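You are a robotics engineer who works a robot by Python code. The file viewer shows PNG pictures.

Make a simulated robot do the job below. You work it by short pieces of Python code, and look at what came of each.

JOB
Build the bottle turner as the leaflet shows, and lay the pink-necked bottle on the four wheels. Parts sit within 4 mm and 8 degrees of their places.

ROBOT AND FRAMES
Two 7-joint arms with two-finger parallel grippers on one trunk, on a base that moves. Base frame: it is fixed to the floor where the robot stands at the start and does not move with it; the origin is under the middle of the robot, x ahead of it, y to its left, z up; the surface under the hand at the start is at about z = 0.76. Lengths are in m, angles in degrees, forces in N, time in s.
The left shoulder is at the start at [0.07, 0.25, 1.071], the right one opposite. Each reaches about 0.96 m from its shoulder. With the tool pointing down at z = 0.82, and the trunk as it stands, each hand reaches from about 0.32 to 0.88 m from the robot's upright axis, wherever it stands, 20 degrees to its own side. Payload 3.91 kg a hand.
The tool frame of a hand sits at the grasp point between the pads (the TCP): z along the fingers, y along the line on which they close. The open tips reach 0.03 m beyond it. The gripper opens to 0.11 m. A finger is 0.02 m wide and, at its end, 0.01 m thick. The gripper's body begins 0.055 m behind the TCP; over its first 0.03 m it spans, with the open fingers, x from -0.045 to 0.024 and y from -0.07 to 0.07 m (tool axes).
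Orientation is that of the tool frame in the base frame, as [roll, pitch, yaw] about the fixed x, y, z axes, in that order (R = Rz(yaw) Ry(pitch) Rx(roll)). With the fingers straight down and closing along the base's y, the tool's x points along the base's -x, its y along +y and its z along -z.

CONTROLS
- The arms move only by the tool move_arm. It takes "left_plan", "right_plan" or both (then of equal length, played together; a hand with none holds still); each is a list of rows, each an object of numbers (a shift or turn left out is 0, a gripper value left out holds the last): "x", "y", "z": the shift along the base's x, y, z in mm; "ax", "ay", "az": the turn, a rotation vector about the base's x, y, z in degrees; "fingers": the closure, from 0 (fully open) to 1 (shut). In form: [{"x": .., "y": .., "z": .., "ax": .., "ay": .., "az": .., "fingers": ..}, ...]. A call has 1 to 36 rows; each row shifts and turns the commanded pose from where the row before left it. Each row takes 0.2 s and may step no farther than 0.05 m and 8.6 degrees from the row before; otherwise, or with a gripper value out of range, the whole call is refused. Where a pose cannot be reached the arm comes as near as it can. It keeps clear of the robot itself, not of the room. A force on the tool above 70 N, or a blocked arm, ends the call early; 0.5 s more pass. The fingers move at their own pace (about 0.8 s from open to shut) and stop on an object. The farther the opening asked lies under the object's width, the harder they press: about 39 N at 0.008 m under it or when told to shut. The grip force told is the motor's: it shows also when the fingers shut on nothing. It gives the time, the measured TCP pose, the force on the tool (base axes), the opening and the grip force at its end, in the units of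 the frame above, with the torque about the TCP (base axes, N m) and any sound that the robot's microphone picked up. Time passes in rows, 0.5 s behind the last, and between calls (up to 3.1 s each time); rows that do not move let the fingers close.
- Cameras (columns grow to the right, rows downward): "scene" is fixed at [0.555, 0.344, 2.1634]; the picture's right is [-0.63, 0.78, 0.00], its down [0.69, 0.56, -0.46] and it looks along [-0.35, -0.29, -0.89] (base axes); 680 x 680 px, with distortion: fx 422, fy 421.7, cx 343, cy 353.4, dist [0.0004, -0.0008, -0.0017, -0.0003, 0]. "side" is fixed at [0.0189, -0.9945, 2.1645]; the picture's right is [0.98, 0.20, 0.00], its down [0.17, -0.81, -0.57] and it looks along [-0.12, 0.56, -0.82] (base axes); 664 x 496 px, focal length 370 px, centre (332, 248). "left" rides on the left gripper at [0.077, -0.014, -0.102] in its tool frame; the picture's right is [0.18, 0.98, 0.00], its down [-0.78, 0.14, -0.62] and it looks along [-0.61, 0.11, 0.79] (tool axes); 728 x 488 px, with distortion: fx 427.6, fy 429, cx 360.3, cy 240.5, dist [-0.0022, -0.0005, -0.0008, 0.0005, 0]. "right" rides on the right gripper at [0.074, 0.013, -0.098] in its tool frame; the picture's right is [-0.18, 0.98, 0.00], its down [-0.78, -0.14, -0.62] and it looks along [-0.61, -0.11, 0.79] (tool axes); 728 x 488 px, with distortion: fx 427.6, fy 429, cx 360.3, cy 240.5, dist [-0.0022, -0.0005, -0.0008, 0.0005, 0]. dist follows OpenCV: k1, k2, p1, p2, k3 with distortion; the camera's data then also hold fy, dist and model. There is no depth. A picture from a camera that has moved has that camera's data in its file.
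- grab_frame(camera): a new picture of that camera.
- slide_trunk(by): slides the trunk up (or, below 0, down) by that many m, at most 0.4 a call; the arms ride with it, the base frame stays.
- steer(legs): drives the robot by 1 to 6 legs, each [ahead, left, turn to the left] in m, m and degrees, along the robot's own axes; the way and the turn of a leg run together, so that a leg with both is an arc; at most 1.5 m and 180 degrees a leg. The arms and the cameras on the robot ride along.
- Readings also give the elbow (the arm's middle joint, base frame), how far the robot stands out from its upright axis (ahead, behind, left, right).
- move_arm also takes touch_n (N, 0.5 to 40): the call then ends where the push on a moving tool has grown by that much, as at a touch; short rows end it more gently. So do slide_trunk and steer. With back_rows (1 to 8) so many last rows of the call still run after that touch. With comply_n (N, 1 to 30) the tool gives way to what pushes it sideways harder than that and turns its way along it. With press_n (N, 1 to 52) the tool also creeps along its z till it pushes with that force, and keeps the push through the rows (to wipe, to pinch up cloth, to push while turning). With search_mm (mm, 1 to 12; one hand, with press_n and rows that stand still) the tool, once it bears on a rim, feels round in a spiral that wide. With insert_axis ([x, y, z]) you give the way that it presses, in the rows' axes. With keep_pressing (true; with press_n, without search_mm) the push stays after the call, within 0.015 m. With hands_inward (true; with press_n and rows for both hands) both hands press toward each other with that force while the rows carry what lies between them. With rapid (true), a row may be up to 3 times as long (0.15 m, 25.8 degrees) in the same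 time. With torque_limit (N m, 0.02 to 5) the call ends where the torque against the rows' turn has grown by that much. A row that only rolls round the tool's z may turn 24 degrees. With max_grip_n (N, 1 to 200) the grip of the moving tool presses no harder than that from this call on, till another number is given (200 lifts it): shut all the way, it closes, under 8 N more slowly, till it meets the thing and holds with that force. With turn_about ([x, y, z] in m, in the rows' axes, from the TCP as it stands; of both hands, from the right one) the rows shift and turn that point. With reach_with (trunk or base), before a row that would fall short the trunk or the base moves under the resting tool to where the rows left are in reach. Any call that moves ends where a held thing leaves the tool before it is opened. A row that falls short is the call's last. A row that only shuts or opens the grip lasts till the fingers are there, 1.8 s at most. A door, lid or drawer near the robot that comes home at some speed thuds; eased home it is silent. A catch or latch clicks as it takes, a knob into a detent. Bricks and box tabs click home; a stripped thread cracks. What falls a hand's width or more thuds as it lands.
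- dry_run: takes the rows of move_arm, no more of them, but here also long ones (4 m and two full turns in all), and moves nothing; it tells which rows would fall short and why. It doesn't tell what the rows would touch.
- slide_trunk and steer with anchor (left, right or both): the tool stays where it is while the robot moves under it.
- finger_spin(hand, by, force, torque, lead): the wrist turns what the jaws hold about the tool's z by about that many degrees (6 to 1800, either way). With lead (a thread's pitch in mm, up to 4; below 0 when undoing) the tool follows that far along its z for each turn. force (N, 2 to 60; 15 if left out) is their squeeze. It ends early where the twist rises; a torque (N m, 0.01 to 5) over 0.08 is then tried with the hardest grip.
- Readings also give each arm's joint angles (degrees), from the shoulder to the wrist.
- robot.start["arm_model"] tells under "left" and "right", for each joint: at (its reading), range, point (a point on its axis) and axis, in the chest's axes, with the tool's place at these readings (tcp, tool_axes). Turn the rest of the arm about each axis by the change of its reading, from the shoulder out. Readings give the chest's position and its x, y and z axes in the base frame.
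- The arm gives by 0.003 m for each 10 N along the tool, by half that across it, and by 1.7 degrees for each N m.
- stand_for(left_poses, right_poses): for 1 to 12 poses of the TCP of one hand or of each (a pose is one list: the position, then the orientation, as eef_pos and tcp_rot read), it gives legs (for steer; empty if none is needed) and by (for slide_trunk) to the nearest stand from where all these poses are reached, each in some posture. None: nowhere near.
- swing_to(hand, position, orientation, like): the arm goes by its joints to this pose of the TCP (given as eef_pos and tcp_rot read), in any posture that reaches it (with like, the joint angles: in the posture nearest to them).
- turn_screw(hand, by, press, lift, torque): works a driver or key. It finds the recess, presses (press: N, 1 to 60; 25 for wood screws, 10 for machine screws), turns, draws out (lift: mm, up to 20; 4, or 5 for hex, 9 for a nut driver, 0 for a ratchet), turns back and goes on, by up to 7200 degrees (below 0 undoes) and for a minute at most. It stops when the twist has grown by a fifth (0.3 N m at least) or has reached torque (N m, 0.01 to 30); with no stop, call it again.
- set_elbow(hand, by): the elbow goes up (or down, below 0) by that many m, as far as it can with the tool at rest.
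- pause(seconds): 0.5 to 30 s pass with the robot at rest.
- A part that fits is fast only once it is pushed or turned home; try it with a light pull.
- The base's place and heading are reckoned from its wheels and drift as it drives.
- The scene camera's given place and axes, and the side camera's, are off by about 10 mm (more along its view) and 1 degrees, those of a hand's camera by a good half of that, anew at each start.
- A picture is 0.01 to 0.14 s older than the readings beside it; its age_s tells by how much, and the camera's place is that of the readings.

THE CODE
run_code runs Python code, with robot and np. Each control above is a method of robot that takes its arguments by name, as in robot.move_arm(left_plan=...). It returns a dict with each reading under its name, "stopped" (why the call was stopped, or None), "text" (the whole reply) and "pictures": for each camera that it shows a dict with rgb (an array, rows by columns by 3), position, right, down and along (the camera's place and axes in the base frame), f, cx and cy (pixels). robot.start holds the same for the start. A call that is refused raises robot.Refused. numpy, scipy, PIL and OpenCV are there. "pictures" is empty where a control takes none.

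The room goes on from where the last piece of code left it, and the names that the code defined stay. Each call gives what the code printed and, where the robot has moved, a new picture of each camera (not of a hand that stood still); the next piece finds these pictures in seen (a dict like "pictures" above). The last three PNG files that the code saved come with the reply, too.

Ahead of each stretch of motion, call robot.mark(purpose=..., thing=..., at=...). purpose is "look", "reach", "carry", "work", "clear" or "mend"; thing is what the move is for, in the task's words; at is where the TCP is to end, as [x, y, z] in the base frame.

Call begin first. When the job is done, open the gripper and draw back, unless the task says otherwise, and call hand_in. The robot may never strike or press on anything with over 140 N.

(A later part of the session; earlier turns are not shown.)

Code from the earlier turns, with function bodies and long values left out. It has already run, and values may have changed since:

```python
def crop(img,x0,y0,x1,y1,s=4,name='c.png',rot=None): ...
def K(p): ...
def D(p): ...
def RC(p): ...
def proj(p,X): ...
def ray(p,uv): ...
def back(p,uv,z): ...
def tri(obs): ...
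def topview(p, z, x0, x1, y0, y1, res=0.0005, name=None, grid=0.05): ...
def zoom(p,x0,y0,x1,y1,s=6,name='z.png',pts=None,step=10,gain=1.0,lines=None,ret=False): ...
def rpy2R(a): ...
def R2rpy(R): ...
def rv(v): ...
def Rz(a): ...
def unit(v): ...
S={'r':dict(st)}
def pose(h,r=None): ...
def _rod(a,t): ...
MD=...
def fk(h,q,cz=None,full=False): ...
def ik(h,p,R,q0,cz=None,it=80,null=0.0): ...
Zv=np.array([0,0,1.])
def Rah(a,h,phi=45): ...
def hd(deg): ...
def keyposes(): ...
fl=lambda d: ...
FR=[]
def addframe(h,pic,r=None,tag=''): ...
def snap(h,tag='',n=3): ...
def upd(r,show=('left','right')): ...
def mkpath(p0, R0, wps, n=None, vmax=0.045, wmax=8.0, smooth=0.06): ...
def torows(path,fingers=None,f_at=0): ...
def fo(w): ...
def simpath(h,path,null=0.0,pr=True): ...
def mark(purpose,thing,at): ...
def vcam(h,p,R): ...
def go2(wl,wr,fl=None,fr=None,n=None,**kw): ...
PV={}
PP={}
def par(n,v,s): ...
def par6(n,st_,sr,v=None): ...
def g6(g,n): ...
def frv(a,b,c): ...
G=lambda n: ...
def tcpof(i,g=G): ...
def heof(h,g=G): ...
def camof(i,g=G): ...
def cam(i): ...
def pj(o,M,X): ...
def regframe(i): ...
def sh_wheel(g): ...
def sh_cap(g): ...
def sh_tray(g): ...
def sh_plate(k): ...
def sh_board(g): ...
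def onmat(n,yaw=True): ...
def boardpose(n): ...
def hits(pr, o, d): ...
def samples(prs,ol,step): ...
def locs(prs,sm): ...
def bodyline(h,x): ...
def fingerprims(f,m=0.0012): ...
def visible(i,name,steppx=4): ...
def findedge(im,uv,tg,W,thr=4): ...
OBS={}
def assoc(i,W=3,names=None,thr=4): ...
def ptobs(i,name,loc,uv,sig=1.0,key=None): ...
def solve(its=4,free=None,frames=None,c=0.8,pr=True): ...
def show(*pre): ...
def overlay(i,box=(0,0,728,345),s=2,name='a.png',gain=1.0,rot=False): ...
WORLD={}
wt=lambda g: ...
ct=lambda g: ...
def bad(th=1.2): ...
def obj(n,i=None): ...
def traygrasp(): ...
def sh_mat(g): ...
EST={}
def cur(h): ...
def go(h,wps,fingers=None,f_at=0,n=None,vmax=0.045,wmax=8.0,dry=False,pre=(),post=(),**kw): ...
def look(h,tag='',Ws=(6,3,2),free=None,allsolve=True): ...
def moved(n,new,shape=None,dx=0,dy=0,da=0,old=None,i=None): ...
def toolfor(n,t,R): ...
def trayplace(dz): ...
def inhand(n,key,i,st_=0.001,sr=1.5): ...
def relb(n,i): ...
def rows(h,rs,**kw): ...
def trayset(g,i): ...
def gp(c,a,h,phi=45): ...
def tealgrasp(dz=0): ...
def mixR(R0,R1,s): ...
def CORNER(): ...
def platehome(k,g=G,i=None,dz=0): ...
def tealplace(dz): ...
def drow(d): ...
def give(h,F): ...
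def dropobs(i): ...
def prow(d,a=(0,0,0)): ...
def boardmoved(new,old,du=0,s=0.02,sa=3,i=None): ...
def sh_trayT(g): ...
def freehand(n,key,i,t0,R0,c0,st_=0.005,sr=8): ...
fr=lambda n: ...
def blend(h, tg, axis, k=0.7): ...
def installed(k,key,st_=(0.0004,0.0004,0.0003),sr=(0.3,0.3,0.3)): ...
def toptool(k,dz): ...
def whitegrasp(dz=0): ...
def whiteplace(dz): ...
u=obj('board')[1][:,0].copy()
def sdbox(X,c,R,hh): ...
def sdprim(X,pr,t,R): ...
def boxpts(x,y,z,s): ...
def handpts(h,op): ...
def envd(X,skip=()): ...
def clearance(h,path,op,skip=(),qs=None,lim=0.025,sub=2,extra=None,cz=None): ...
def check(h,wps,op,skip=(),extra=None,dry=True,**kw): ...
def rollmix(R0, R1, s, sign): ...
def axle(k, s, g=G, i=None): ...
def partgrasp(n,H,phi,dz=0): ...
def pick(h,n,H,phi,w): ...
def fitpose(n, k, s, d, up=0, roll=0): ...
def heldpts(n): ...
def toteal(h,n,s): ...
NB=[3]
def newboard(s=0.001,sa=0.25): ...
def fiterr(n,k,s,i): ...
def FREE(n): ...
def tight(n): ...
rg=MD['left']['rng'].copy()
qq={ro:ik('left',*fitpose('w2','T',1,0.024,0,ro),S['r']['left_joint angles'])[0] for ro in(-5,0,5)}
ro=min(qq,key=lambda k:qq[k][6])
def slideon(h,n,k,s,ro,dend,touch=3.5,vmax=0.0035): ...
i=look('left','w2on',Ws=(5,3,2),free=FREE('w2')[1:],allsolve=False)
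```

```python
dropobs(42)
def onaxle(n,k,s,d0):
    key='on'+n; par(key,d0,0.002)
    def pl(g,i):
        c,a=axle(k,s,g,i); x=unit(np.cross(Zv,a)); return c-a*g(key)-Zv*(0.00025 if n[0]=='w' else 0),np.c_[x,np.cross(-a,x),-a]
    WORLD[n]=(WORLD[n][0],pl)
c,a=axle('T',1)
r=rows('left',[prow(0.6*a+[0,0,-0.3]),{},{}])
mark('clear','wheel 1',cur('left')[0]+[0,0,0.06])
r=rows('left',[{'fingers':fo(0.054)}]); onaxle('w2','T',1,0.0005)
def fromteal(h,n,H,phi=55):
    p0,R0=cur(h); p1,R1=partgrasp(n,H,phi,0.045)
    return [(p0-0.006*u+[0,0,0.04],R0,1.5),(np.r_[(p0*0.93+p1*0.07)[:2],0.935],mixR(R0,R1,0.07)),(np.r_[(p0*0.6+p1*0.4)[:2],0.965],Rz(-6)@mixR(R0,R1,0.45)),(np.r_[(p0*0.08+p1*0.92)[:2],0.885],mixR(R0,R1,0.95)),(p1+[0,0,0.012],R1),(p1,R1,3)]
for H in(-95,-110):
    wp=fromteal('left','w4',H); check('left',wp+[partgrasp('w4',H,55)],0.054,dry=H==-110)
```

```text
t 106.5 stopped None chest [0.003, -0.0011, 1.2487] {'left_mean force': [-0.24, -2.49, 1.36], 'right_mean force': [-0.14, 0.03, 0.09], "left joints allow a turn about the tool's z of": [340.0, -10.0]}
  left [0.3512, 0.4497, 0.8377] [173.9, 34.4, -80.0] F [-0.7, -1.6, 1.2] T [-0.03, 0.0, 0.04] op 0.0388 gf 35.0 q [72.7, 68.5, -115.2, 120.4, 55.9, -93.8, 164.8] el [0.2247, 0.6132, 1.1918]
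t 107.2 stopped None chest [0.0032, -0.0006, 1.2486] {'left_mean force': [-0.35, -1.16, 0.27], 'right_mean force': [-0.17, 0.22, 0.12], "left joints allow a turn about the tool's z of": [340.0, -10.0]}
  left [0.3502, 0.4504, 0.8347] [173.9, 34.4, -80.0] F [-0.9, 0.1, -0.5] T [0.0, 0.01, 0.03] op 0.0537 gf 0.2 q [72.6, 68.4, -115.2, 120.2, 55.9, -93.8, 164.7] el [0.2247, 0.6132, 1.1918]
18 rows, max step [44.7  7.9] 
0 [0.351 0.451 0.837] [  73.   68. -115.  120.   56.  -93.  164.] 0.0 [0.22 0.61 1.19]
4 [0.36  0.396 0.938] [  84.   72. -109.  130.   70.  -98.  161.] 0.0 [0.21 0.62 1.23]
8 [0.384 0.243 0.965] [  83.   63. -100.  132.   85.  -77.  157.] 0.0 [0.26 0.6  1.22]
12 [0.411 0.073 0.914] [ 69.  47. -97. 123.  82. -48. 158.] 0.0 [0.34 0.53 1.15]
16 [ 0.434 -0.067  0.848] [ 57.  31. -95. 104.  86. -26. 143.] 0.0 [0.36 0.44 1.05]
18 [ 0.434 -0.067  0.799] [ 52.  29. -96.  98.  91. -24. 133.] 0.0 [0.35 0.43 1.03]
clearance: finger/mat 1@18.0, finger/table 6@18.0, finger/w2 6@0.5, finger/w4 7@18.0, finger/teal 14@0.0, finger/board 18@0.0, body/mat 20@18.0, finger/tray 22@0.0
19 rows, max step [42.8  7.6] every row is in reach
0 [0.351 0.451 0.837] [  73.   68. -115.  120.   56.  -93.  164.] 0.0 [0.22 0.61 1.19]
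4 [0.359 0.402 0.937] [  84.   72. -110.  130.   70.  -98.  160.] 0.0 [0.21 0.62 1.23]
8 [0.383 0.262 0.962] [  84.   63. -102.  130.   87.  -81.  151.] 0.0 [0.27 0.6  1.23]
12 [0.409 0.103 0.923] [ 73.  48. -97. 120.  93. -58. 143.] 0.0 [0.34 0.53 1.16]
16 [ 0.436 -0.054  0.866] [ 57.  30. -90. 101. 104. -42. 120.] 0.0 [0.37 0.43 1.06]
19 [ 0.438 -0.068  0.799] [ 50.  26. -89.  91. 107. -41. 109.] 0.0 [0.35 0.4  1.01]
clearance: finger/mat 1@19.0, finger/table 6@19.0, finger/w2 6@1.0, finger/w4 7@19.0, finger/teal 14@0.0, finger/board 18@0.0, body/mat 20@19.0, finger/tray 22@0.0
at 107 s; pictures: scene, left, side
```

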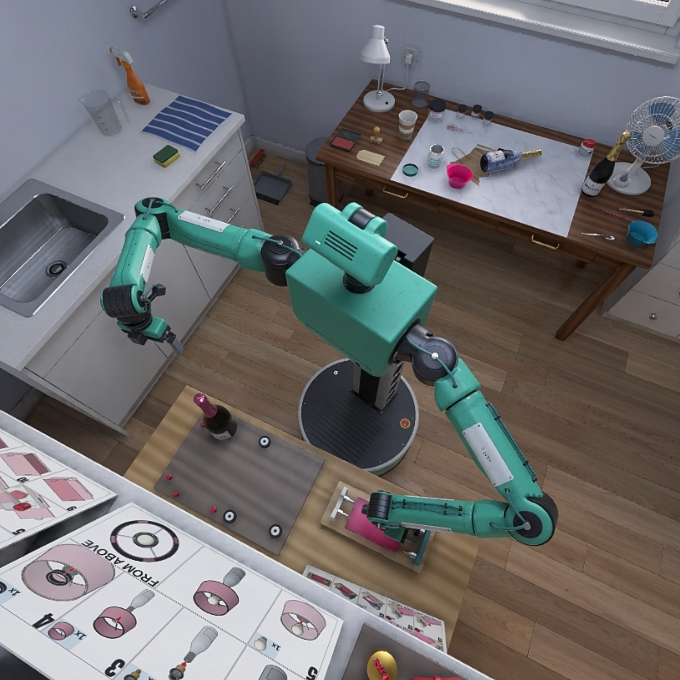

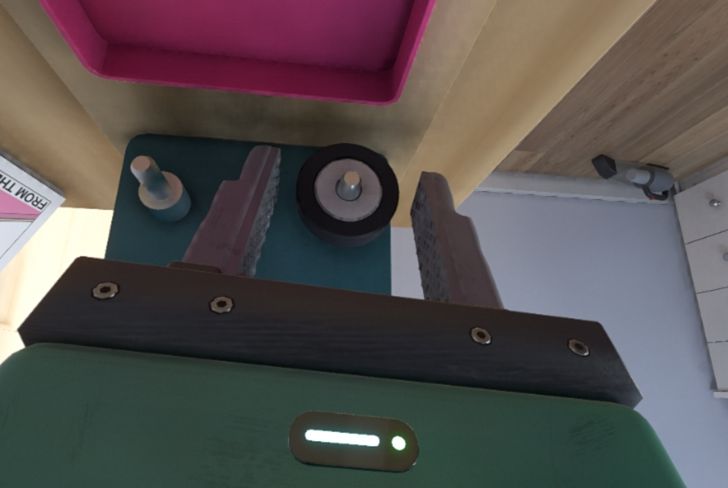

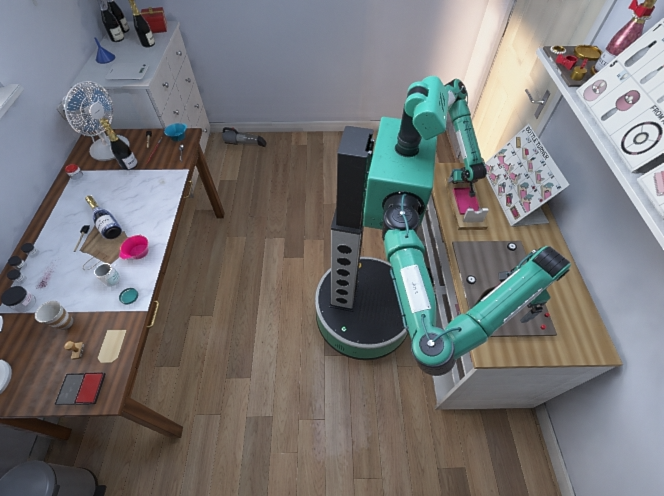

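```python
H=-102
mark('reach','wheel 2',partgrasp('w4',H,55)[0])
go('left',fromteal('left','w4',H),post=[{}])
i=look('left','prew4',Ws=(8,5,3,2)); overlay(i)
clearance('left',[cur('left'),partgrasp('w4',H,55)],0.054,lim=0.05);
```

```text
t 111.4 stopped None chest [0.0047, -0.001, 1.2508] {"left joints allow a turn about the tool's z of": [300.0, -90.0]}
  left [0.4353, -0.0676, 0.8433] [180.0, -54.6, -101.8] F [0.1, -0.5, 0.2] T [0.02, -0.01, 0.03] op 0.0537 gf 0.0 q [53.5, 29.4, -90.4, 101.2, 95.0, -34.1, 128.8] el [0.3568, 0.4282, 1.0391]
  off target mm [-0.5  0.  -0.5] deg [ 0.39 -0.08  0.2 ]
frame 43 left prew4
n 118 median|r| 0.318
n 7860 median|r| 0.184
n 7860 median|r| 0.184
tcp est [ 0.4343 -0.0684  0.8434] [ 179.9152  -54.7212 -101.873 ]
f43_0=-0.0009(0.0003)  f43_1=-0.0002(0.0004)  f43_2=0.0005(0.0005)  f43_3=-0.0298(0.1164)  f43_4=0.0412(0.1176)  f43_5=-0.0407(0.1089)
clearance: finger/mat 1@1.0, finger/table 6@1.0, finger/w4 7@1.0, body/mat 20@1.0, body/table 26@1.0, forearm/white 32@1.0
at 111 s; pictures: scene, left, side, a.png
```

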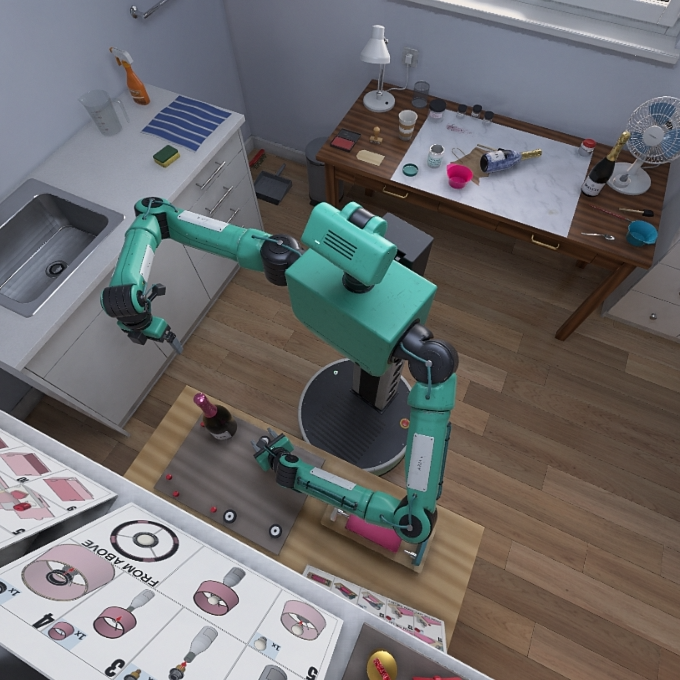

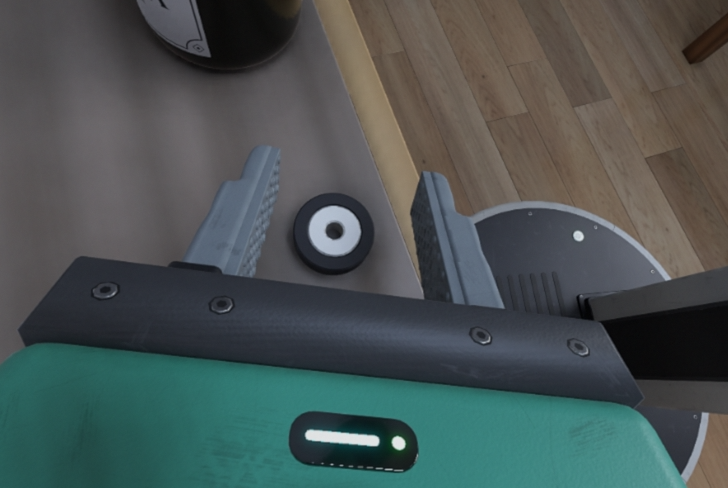

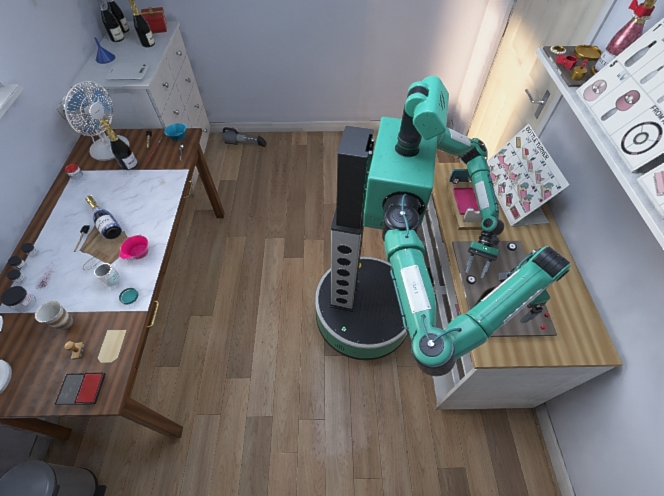

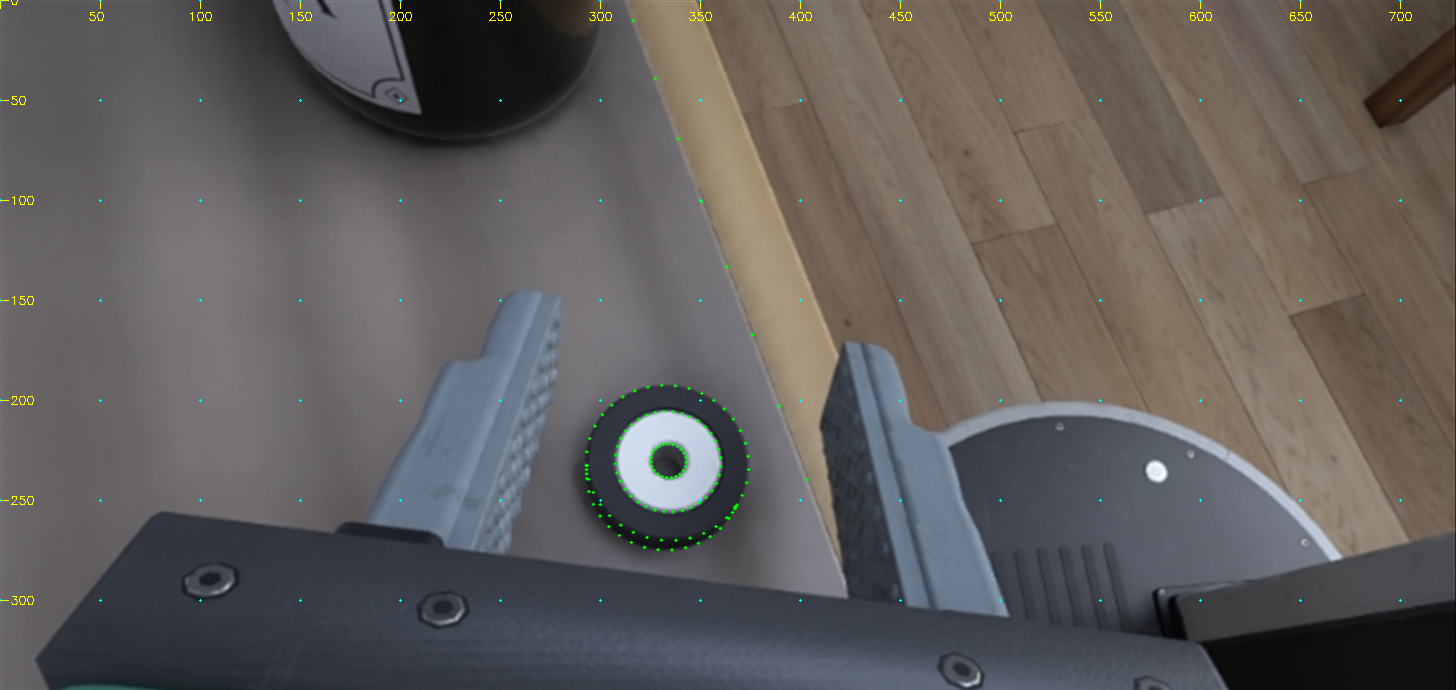

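```python
i=pick('left','w4',H,55,0.03); tight('w4')
def toteal(h,n,s,ro=0,d=0.028,up=0.005):
    p0,R0=cur(h); p1,R1=fitpose(n,'T',s,d,up,ro)
    return [(p0+[0,0,0.04],R0,2),(p0*0.9+p1*0.1+[0,0,0.11],Rz(-2)@mixR(R0,R1,0.12)),(np.r_[(p0*0.45+p1*0.55)[:2],0.97],Rz(-5)@mixR(R0,R1,0.55)),(np.r_[(p0*0.07+p1*0.93)[:2],0.935],mixR(R0,R1,0.95)),(p1+[0,0,0.04],R1),(p1,R1,2.5)]
ro=3; wp=toteal('left','w4',-1,ro); b=check('left',wp,0.04,skip=['w4'],extra=heldpts('w4'))
def safe(b,ok=('mat','table','tray','teal','board'),m=0.006): return all(d>m or (e in ok and n in('finger','part') and d>-0.001) for (n,e),(d,k) in b.items())
assert 0.037<S['r']['left_opening']<0.041 and safe(b)
mark('carry','wheel 2',fitpose('w4','T',-1,0,0,ro)[0])
go('left',wp,post=[{}]); newboard()
i=look('left','w4pre',Ws=(8,5,3,2),free=FREE('w4')); overlay(i,(180,20,660,310),2.8,gain=1.4); fiterr('w4','T',-1,i); show(S['iT'],'onw2')
```

```text
t 112.7 stopped None chest [0.0048, -0.0013, 1.2508] {"left joints allow a turn about the tool's z of": [290.0, -90.0]}
  left [0.437, -0.0674, 0.7977] [179.9, -54.5, -101.8] F [-0.2, 0.6, 0.2] T [-0.01, 0.01, 0.01] op 0.0537 gf 0.0 q [49.1, 27.9, -89.7, 95.5, 97.2, -33.8, 121.3] el [0.3443, 0.4193, 1.0117]
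  off target mm [ 1.1  0.2 -1.1] deg [ 0.5  -0.05  0.12]
t 113.3 stopped None chest [0.0048, -0.0013, 1.2508] {'left_mean force': [0.17, -0.14, 0.47], 'right_mean force': [-0.08, 0.28, -0.02], "left joints allow a turn about the tool's z of": [290.0, -90.0]}
  left [0.4373, -0.0674, 0.7979] [179.8, -54.5, -101.8] F [-0.2, -0.2, 0.5] T [-0.01, 0.03, 0.02] op 0.0391 gf 35.0 q [49.1, 27.9, -89.7, 95.5, 97.2, -33.9, 121.3] el [0.3441, 0.4173, 1.014]
frame 44 left w4grip
n 110 median|r| 0.236
tcp est [ 0.4358 -0.068   0.7985] [ 179.7473  -54.5107 -101.7995]
f44_0=-0.0013(0.0004)  f44_1=-0.0003(0.0009)  f44_2=0.0002(0.0003)  f44_3=0.0118(0.1166)  f44_4=0.0277(0.1180)  f44_5=-0.0266(0.1155)
w4x=0.4322(0.0000)  w4y=-0.0848(0.0000)  w4gx=0.4322(0.0004)  w4gy=-0.0852(0.0009)
in hand [-0.0105 -0.0001  0.0291] [ 0.8142  0.0026 -0.5805] corner [-0.01    0.      0.0297]
19 rows, max step [44.5  7.9] every row is in reach
0 [ 0.436 -0.068  0.799] [ 49.  28. -90.  95.  98. -34. 121.] 0.0 [0.34 0.42 1.01]
4 [ 0.435 -0.03   0.894] [ 62.  34. -92. 109.  91. -41. 142.] 0.0 [0.37 0.46 1.09]
8 [0.432 0.133 0.951] [ 79.  49. -97. 122.  89. -66. 155.] 0.0 [0.34 0.54 1.2 ]
12 [0.429 0.298 0.954] [  87.   59. -106.  124.   81.  -89.  159.] 0.0 [0.29 0.58 1.23]
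16 [0.427 0.436 0.883] [  82.   62. -116.  114.   63.  -97.  162.] 0.0 [0.27 0.59 1.22]
19 [0.427 0.438 0.841] [  78.   60. -117.  110.   61.  -93.  163.] 0.0001 [0.28 0.59 1.2 ]
clearance: part/mat 0@0.0, finger/mat 0@0.0, part/table 6@0.0, finger/table 6@0.0, part/tray 7@19.0, part/teal 8@17.5, finger/tray 14@19.0, part/board 18@19.0, finger/teal 18@19.0, body/mat 21@0.0, camera/white 22@19.0, finger/board 24@19.0
t 117.6 stopped None chest [0.0034, -0.0007, 1.2509] {"left joints allow a turn about the tool's z of": [340.0, -10.0]}
  left [0.4271, 0.438, 0.8411] [176.3, 34.7, -78.7] F [0.4, 0.0, -0.6] T [-0.03, 0.02, 0.01] op 0.0388 gf 34.8 q [78.2, 60.4, -116.7, 110.8, 60.5, -92.5, 162.6] el [0.2772, 0.588, 1.1993]
  off target mm [ 0.4  0.2 -0.2] deg [-0.73 -0.13 -0.14]
frame 45 left w4pre
n 273 median|r| 0.301
n 8243 median|r| 0.186
n 8241 median|r| 0.186
tcp est [0.4277 0.4389 0.8416] [176.2762  34.4395 -78.7575]
f45_0=0.0003(0.0007)  f45_1=0.0008(0.0007)  f45_2=0.0002(0.0003)  f45_3=-0.2319(0.0963)  f45_4=-0.0201(0.1025)  f45_5=-0.0022(0.1105)
before collar 27.13  side -1.93  up 3.84 mm; tilt side -0.13 up -0.40 deg
iT6_0=-0.0003(0.0002)  iT6_1=-0.0000(0.0002)  iT6_2=-0.0001(0.0003)  iT6_3=0.0363(0.2128)  iT6_4=-0.8189(0.2368)  iT6_5=-0.0264(0.0953)
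onw2=0.0008(0.0003)
at 118 s; pictures: scene, left, side, a.png
```

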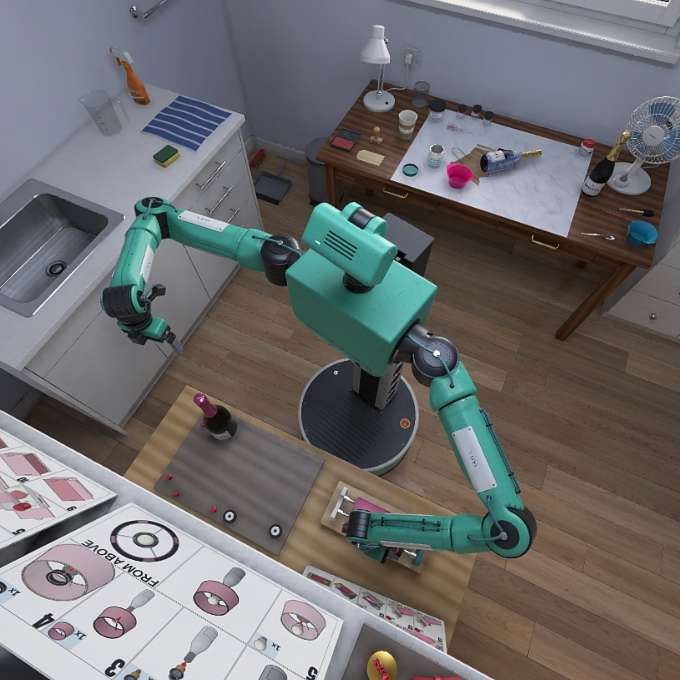

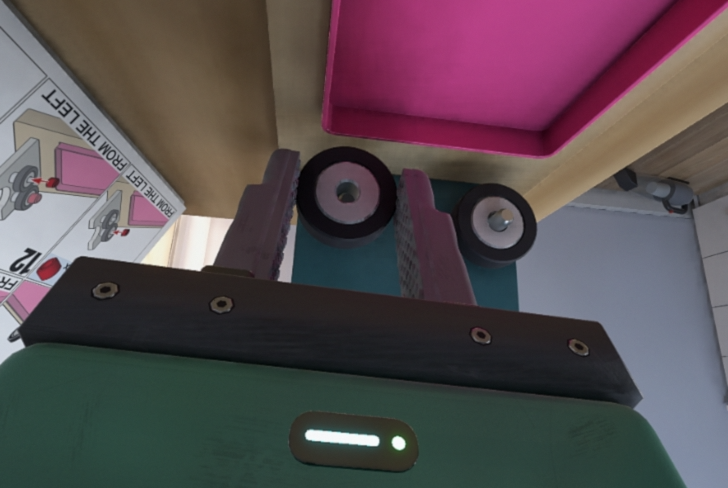

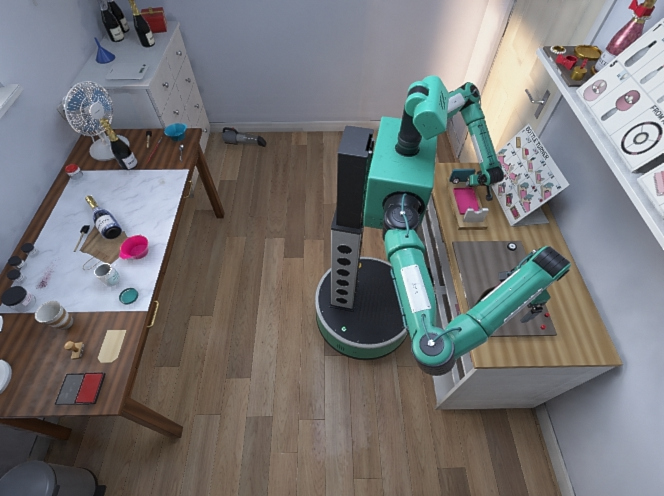

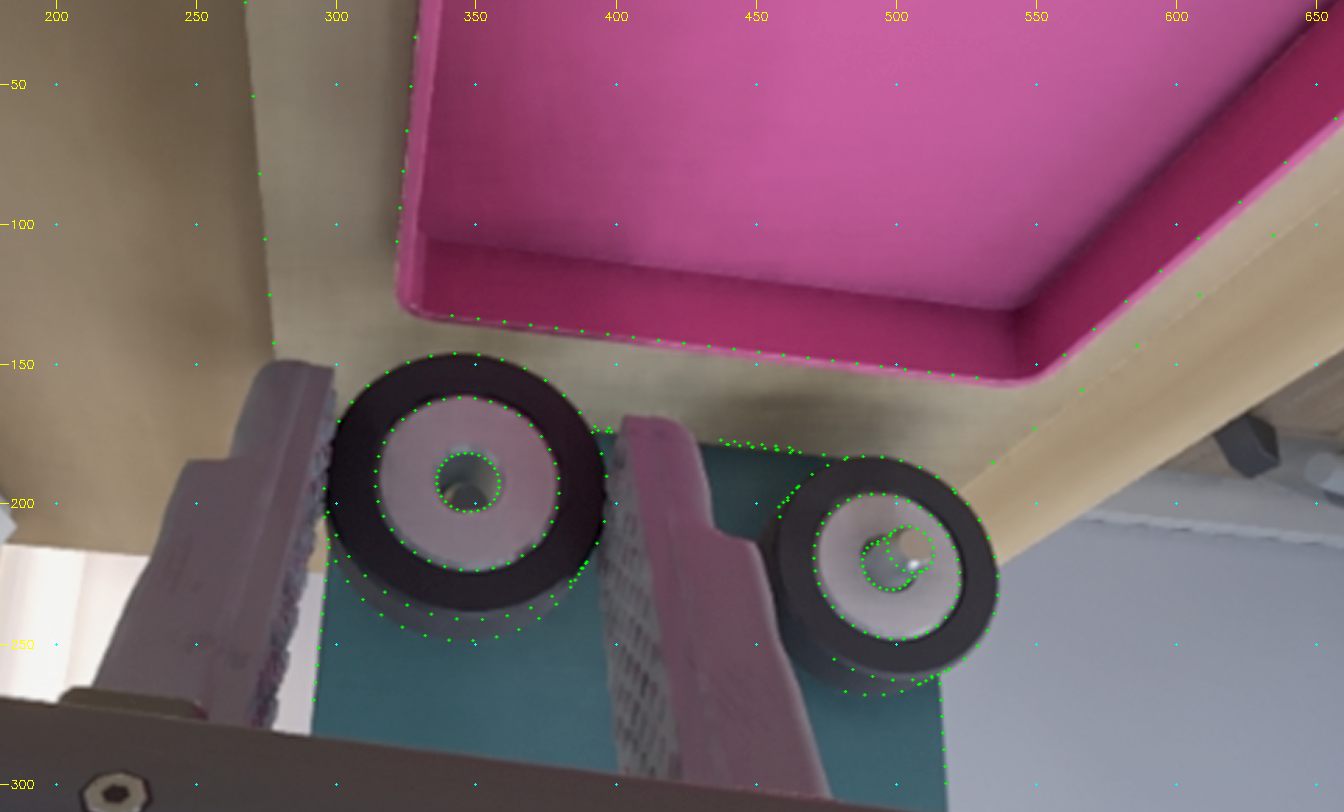

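```python
_regframe=regframe
def regframe(i):
    _regframe(i); FR[i]['skip']=S.get('skip',())
S['skip']=('tray',)
for k in(40,41,45): OBS.pop((k,'tray'),None); FR[k]['skip']=('tray',)
def refit(i,free,Ws=(3,2)):
    for W in Ws: assoc(i,W); solve(3,free=lambda n:n.startswith(tuple(free)+('f%d_'%i,)),frames=[i],pr=False)
    EST[FR[i]['h']]=tcpof(i)
refit(45,FREE('w4')); fiterr('w4','T',-1,45); show('f45_')
def align(h,n,k,s,ro,d=0.0245):
    c,a=axle(k,s); tg=fitpose(n,k,s,d,0,ro); p,R=cur(h); e=tg[0]-p; side=unit(np.cross(Zv,a))
    EST[h]=(p+0.2*side*(side@e),mixR(R,tg[1],0.3))
    go(h,[tg],vmax=0.003,wmax=2)
    i=look(h,n+'pre2',Ws=(5,3,2),allsolve=False); fiterr(n,k,s,i); return i
i=align('left','w4','T',-1,ro); overlay(i,(180,20,660,310),2.8,gain=1.4)
def laterr(n,k,s,i):
    c,a=axle(k,s,i=i); e=FR[i]['objs'][n][1](G,i)[0]-c; return np.linalg.norm(e-a*(a@e))
assert laterr('w4','T',-1,i)<0.0013
mark('work','wheel 2',fitpose('w4','T',-1,0,0,ro)[0])
slideon('left','w4','T',-1,ro,-0.0014); newboard()
i=look('left','w4on',Ws=(5,3,2),free=FREE('w4')[1:],allsolve=False); overlay(i,(180,20,660,310),2.8,name='b.png',gain=1.4); fiterr('w4','T',-1,i); dropobs(i)
```

```text
before collar 26.99  side -1.89  up 3.89 mm; tilt side -0.12 up -0.65 deg
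f45_0=0.0004(0.0007)  f45_1=0.0005(0.0007)  f45_2=-0.0006(0.0002)  f45_3=0.0183(0.1113)  f45_4=-0.0083(0.1052)  f45_5=0.0162(0.1105)
t 118.4 stopped None chest [0.0033, -0.0007, 1.2508] {"left joints allow a turn about the tool's z of": [340.0, -10.0]}
  left [0.4262, 0.4407, 0.8363] [176.6, 35.6, -78.6] F [0.7, 0.3, 0.2] T [0.03, -0.01, 0.01] op 0.0388 gf 34.5 q [77.7, 60.1, -116.9, 110.6, 59.8, -92.6, 163.1] el [0.278, 0.5864, 1.1945]
  off target mm [ 0.7  0.3 -0.2] deg [ 0.3  -0.17 -0.17]
frame 46 left w4pre2
n 238 median|r| 0.268
tcp est [0.4257 0.4397 0.8371] [176.496   35.4703 -78.6634]
f46_0=-0.0005(0.0001)  f46_1=-0.0010(0.0002)  f46_2=0.0008(0.0002)  f46_3=-0.0319(0.0940)  f46_4=0.0393(0.0967)  f46_5=-0.0253(0.0760)
before collar 25.14  side -0.09  up 0.61 mm; tilt side -0.17 up 0.13 deg
t 120.7 stopped stopped in row 9 (left hand): the force on the tool changed by as much as was asked; the commanded pose now lies on the row's line, as far along as the tool got chest [0.0028, 0.0005, 1.2482] {"left joints allow a turn about the tool's z of": [340.0, -10.0], 'stopped in row 9 (left hand)': "the force on the tool changed by as much as was asked; the commanded pose now lies on the row's line, as far along as the tool got"}
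  left [0.4226, 0.4553, 0.8369] [176.6, 35.5, -78.6] F [0.2, 0.7, -0.4] T [0.0, -0.03, -0.01] op 0.0388 gf 34.7 q [79.0, 61.9, -118.7, 110.7, 59.4, -91.3, 161.8] el [0.2623, 0.5964, 1.2016]
  off target mm [  3.1 -10.3   0.5] deg [ 0.2  -0.19 -0.17]
frame 47 left w4on
n 279 median|r| 0.308
tcp est [0.422  0.4553 0.8362] [176.4455  35.4519 -78.7258]
f47_0=-0.0003(0.0007)  f47_1=-0.0003(0.0007)  f47_2=-0.0003(0.0002)  f47_3=-0.0108(0.1124)  f47_4=0.0484(0.0945)  f47_5=-0.0269(0.1113)
before collar 9.50  side -0.17  up -0.38 mm; tilt side -0.23 up 0.30 deg
at 121 s; pictures: scene, left, side, a.png, b.png
```

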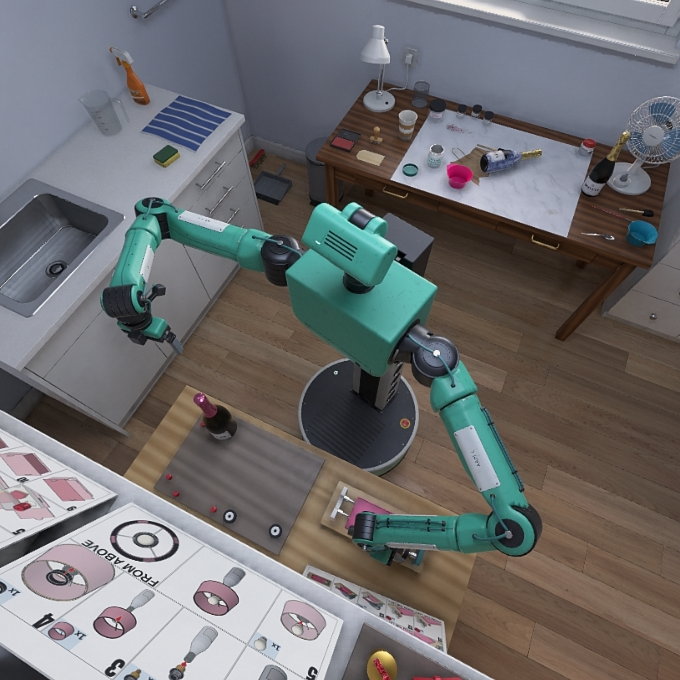

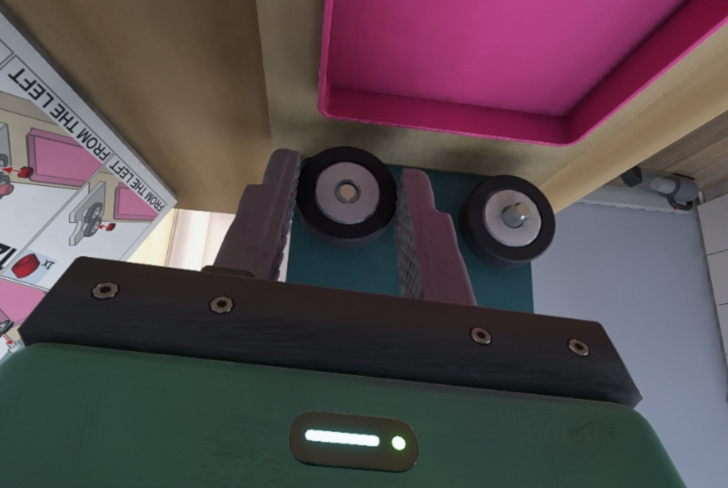

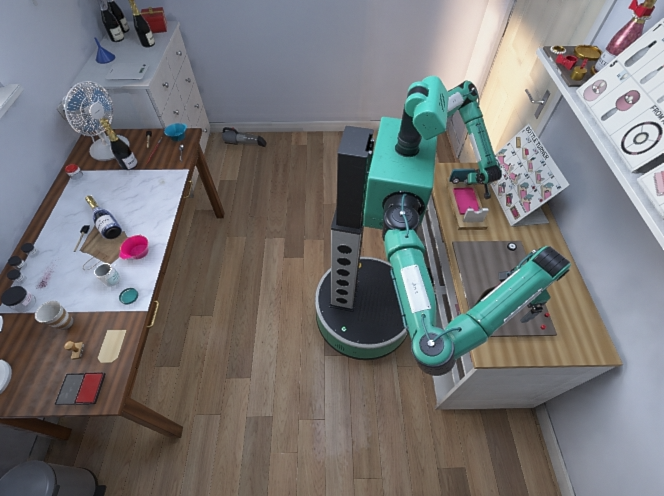

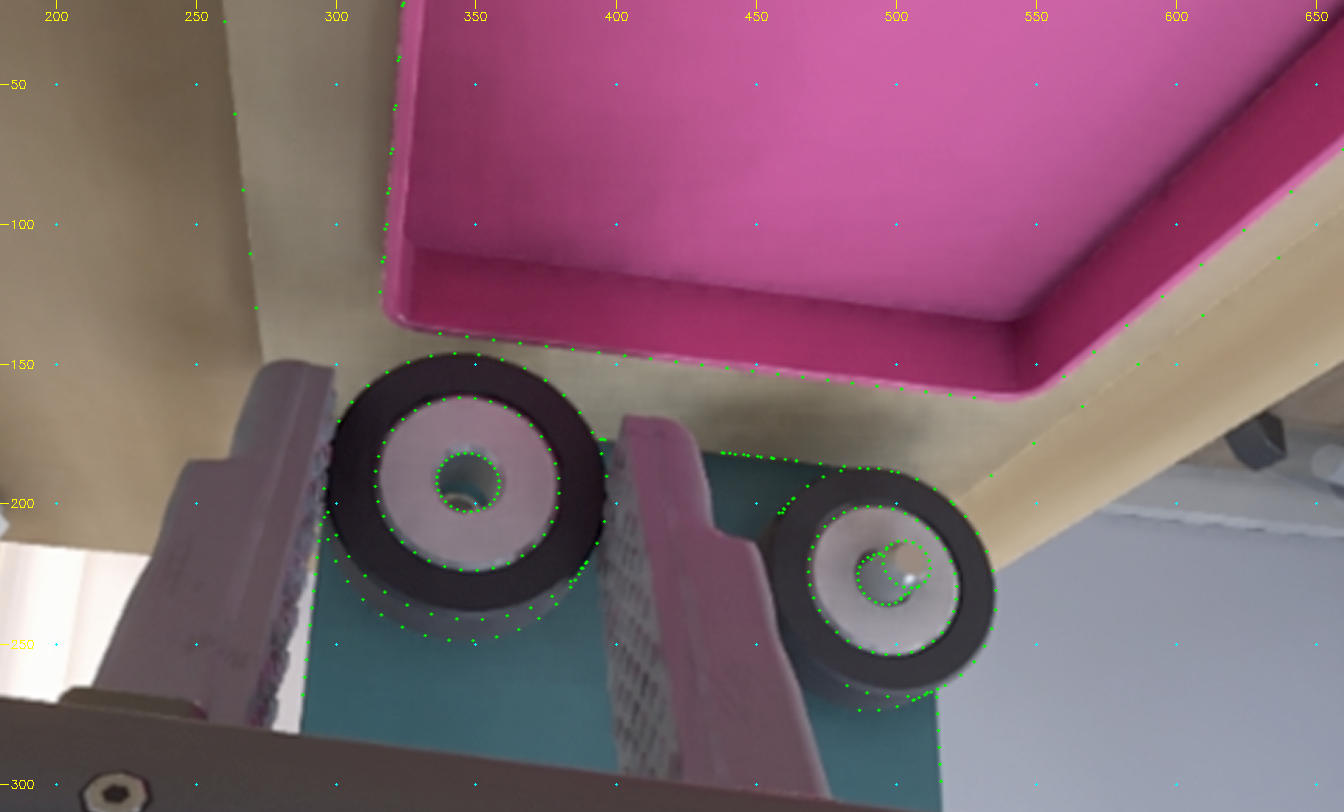

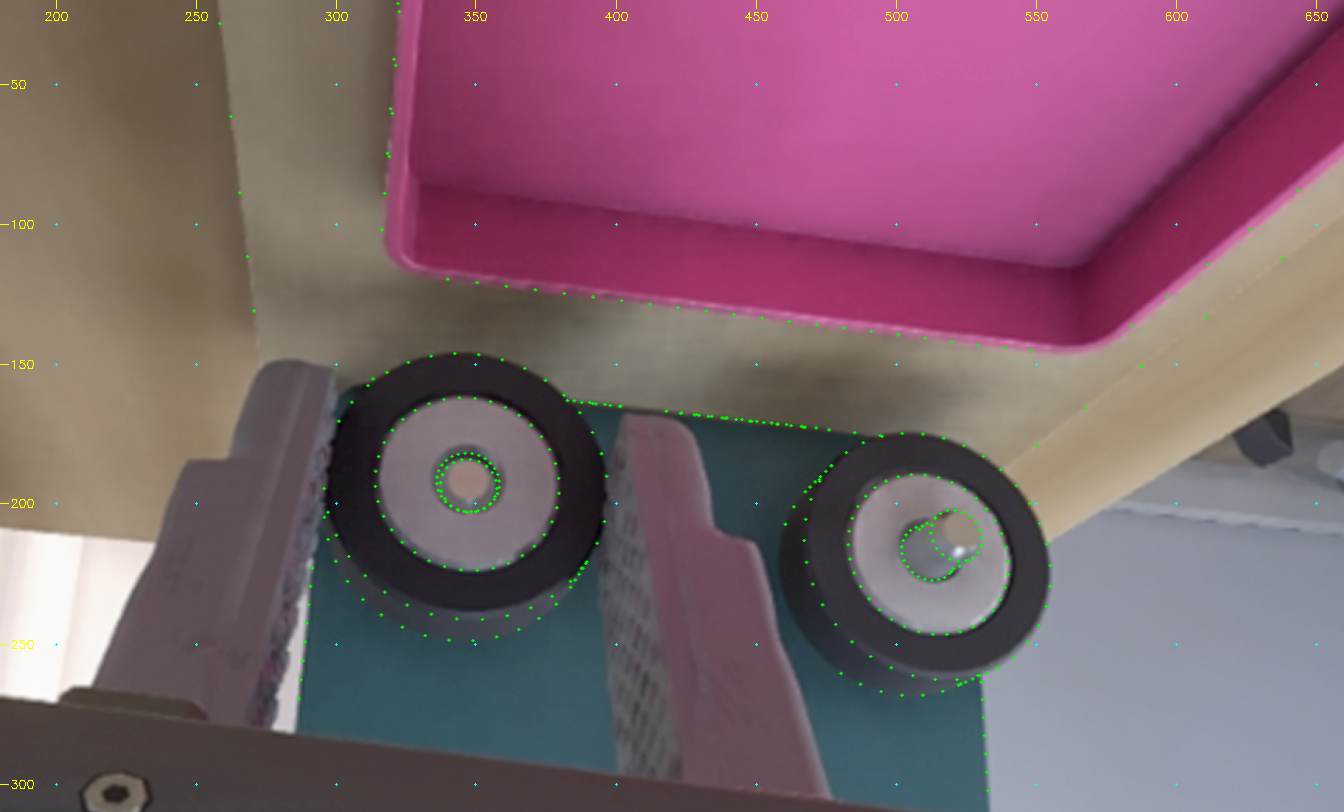

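```python
c,a=axle('T',-1)
r=rows('left',[prow(2.75*a+[0,0,0.08])]*4+[{},{}],touch_n=4.5); newboard()
i=look('left','w4on2',Ws=(5,3,2),free=FREE('w4')[1:],allsolve=False); overlay(i,(180,20,660,310),2.8,gain=1.4); fiterr('w4','T',-1,i); dropobs(i)
```

```text
t 122.0 stopped None chest [0.0027, 0.0, 1.2483] {'left_mean force': [0.62, -2.29, 0.56], 'right_mean force': [0.19, -0.24, -0.24], "left joints allow a turn about the tool's z of": [340.0, -10.0]}
  left [0.4204, 0.4656, 0.8379] [176.7, 35.4, -78.6] F [0.9, -3.2, 2.3] T [-0.05, -0.03, 0.02] op 0.0388 gf 35.0 q [79.0, 63.3, -118.7, 110.6, 58.8, -90.7, 160.6] el [0.2604, 0.599, 1.2013]
frame 48 left w4on2
n 294 median|r| 0.401
tcp est [0.4202 0.4649 0.8372] [176.7277  35.3616 -78.5652]
f48_0=-0.0001(0.0007)  f48_1=-0.0002(0.0007)  f48_2=-0.0004(0.0002)  f48_3=0.0628(0.1123)  f48_4=-0.1384(0.0986)  f48_5=0.0033(0.1117)
before collar 0.33  side -0.48  up 0.58 mm; tilt side -0.19 up 0.87 deg
at 122 s; pictures: scene, left, side, a.png
```

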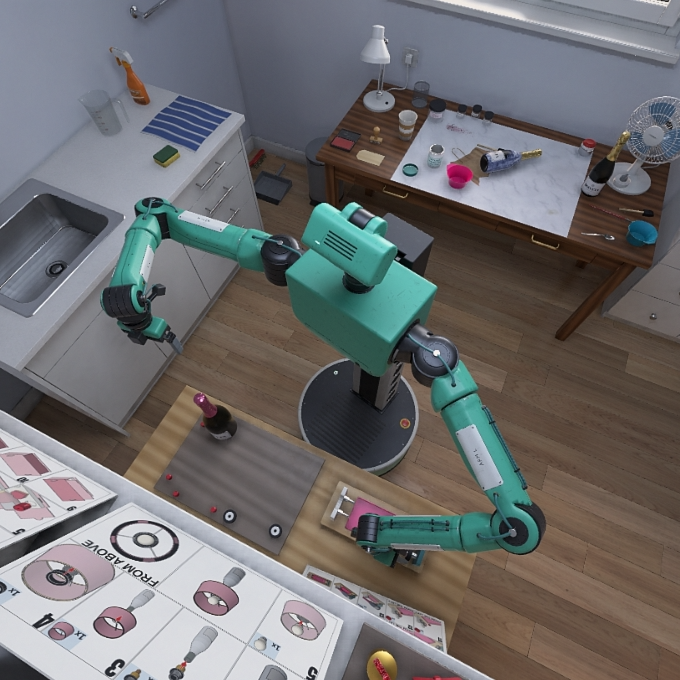

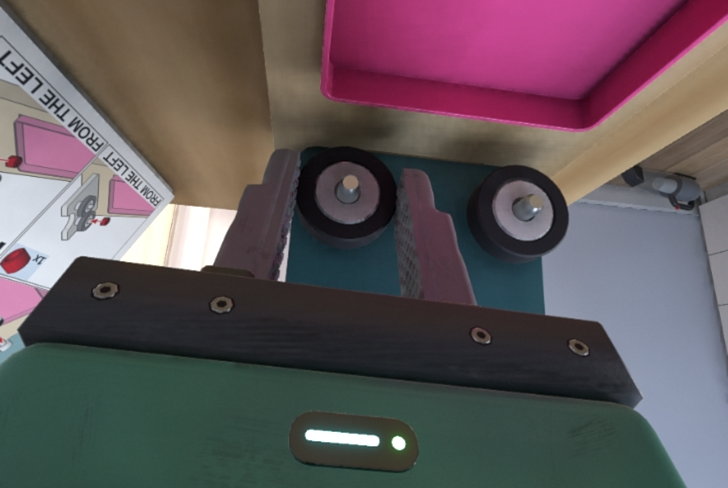

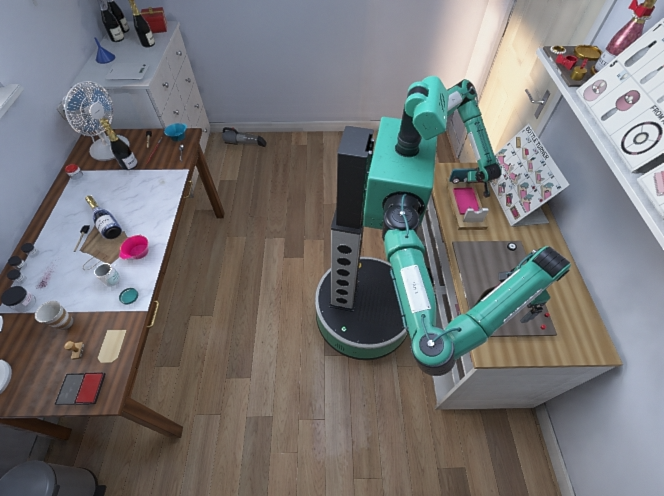

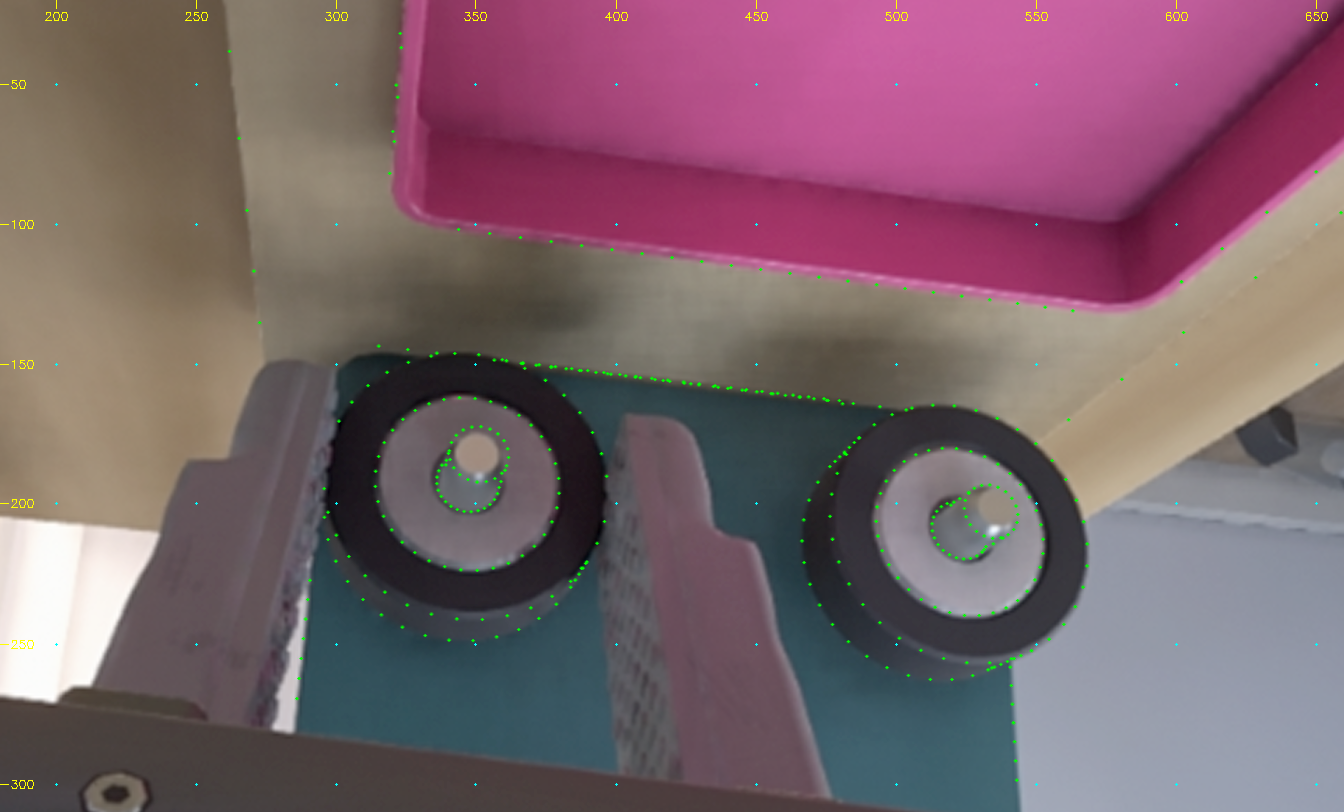

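```python
mark('clear','wheel 2',cur('left')[0]+[0,0,0.06])
r=rows('left',[{'fingers':fo(0.054)}]); onaxle('w4','T',-1,0.0005)
H=-80
wp=fromteal('left','w3',H); b=check('left',wp+[partgrasp('w3',H,55)],0.054)
assert safe(b,('mat','table','w4','w3'))
mark('reach','wheel 3',partgrasp('w3',H,55)[0])
go('left',wp,post=[{}])
i=look('left','prew3',Ws=(8,5,3,2),allsolve=False); overlay(i)
```

```text
t 122.8 stopped None chest [0.0028, 0.0004, 1.2482] {'left_mean force': [0.15, -0.6, 0.39], 'right_mean force': [-0.27, 0.1, 0.34], "left joints allow a turn about the tool's z of": [340.0, -10.0]}
  left [0.4207, 0.4665, 0.8364] [176.5, 35.5, -78.6] F [0.4, 0.1, 1.1] T [0.0, 0.0, 0.0] op 0.0537 gf 0.0 q [79.0, 63.4, -118.7, 110.5, 58.7, -90.7, 160.4] el [0.26, 0.6005, 1.2029]
18 rows, max step [44.3  7.9] every row is in reach
0 [0.42  0.465 0.837] [  79.   63. -119.  110.   59.  -91.  160.] 0.0 [0.26 0.6  1.2 ]
4 [0.446 0.418 0.938] [  90.   66. -113.  117.   71.  -94.  156.] 0.0 [0.25 0.61 1.24]
8 [0.52  0.282 0.965] [  88.   58. -103.  111.   89.  -74.  148.] 0.0 [0.3  0.58 1.24]
12 [0.601 0.133 0.914] [ 75.  44. -95.  95.  99. -47. 141.] 0.0 [0.36 0.51 1.17]
16 [0.669 0.01  0.848] [ 58.  26. -81.  71. 114. -37. 116.] 0.0 [0.38 0.41 1.06]
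18 [0.669 0.01  0.799] [ 53.  23. -79.  65. 116. -37. 108.] 0.0 [0.37 0.39 1.03]
clearance: finger/mat 1@18.0, finger/table 6@18.0, finger/w4 7@0.0, finger/w3 7@18.0, finger/w2 14@0.5, finger/teal 15@0.0, finger/board 19@0.0, body/mat 20@18.0, finger/tray 23@0.0
t 126.6 stopped None chest [0.0053, -0.0014, 1.2496] {"left joints allow a turn about the tool's z of": [290.0, -80.0]}
  left [0.67, 0.0116, 0.8424] [179.5, -54.6, -80.2] F [-0.5, 0.2, -0.5] T [0.0, 0.03, -0.01] op 0.0537 gf 0.0 q [56.4, 26.3, -78.7, 71.8, 111.5, -38.4, 116.2] el [0.3796, 0.41, 1.0503]
  off target mm [ 1.3  1.2 -1.4] deg [ 0.34  0.35 -0.61]
frame 49 left prew3
n 164 median|r| 0.265
tcp est [0.6686 0.012  0.8444] [179.5325 -54.722  -80.3047]
f49_0=-0.0005(0.0001)  f49_1=0.0001(0.0002)  f49_2=0.0017(0.0003)  f49_3=-0.0450(0.1103)  f49_4=0.0316(0.1156)  f49_5=-0.0861(0.0752)
at 127 s; pictures: scene, left, side, a.png
```

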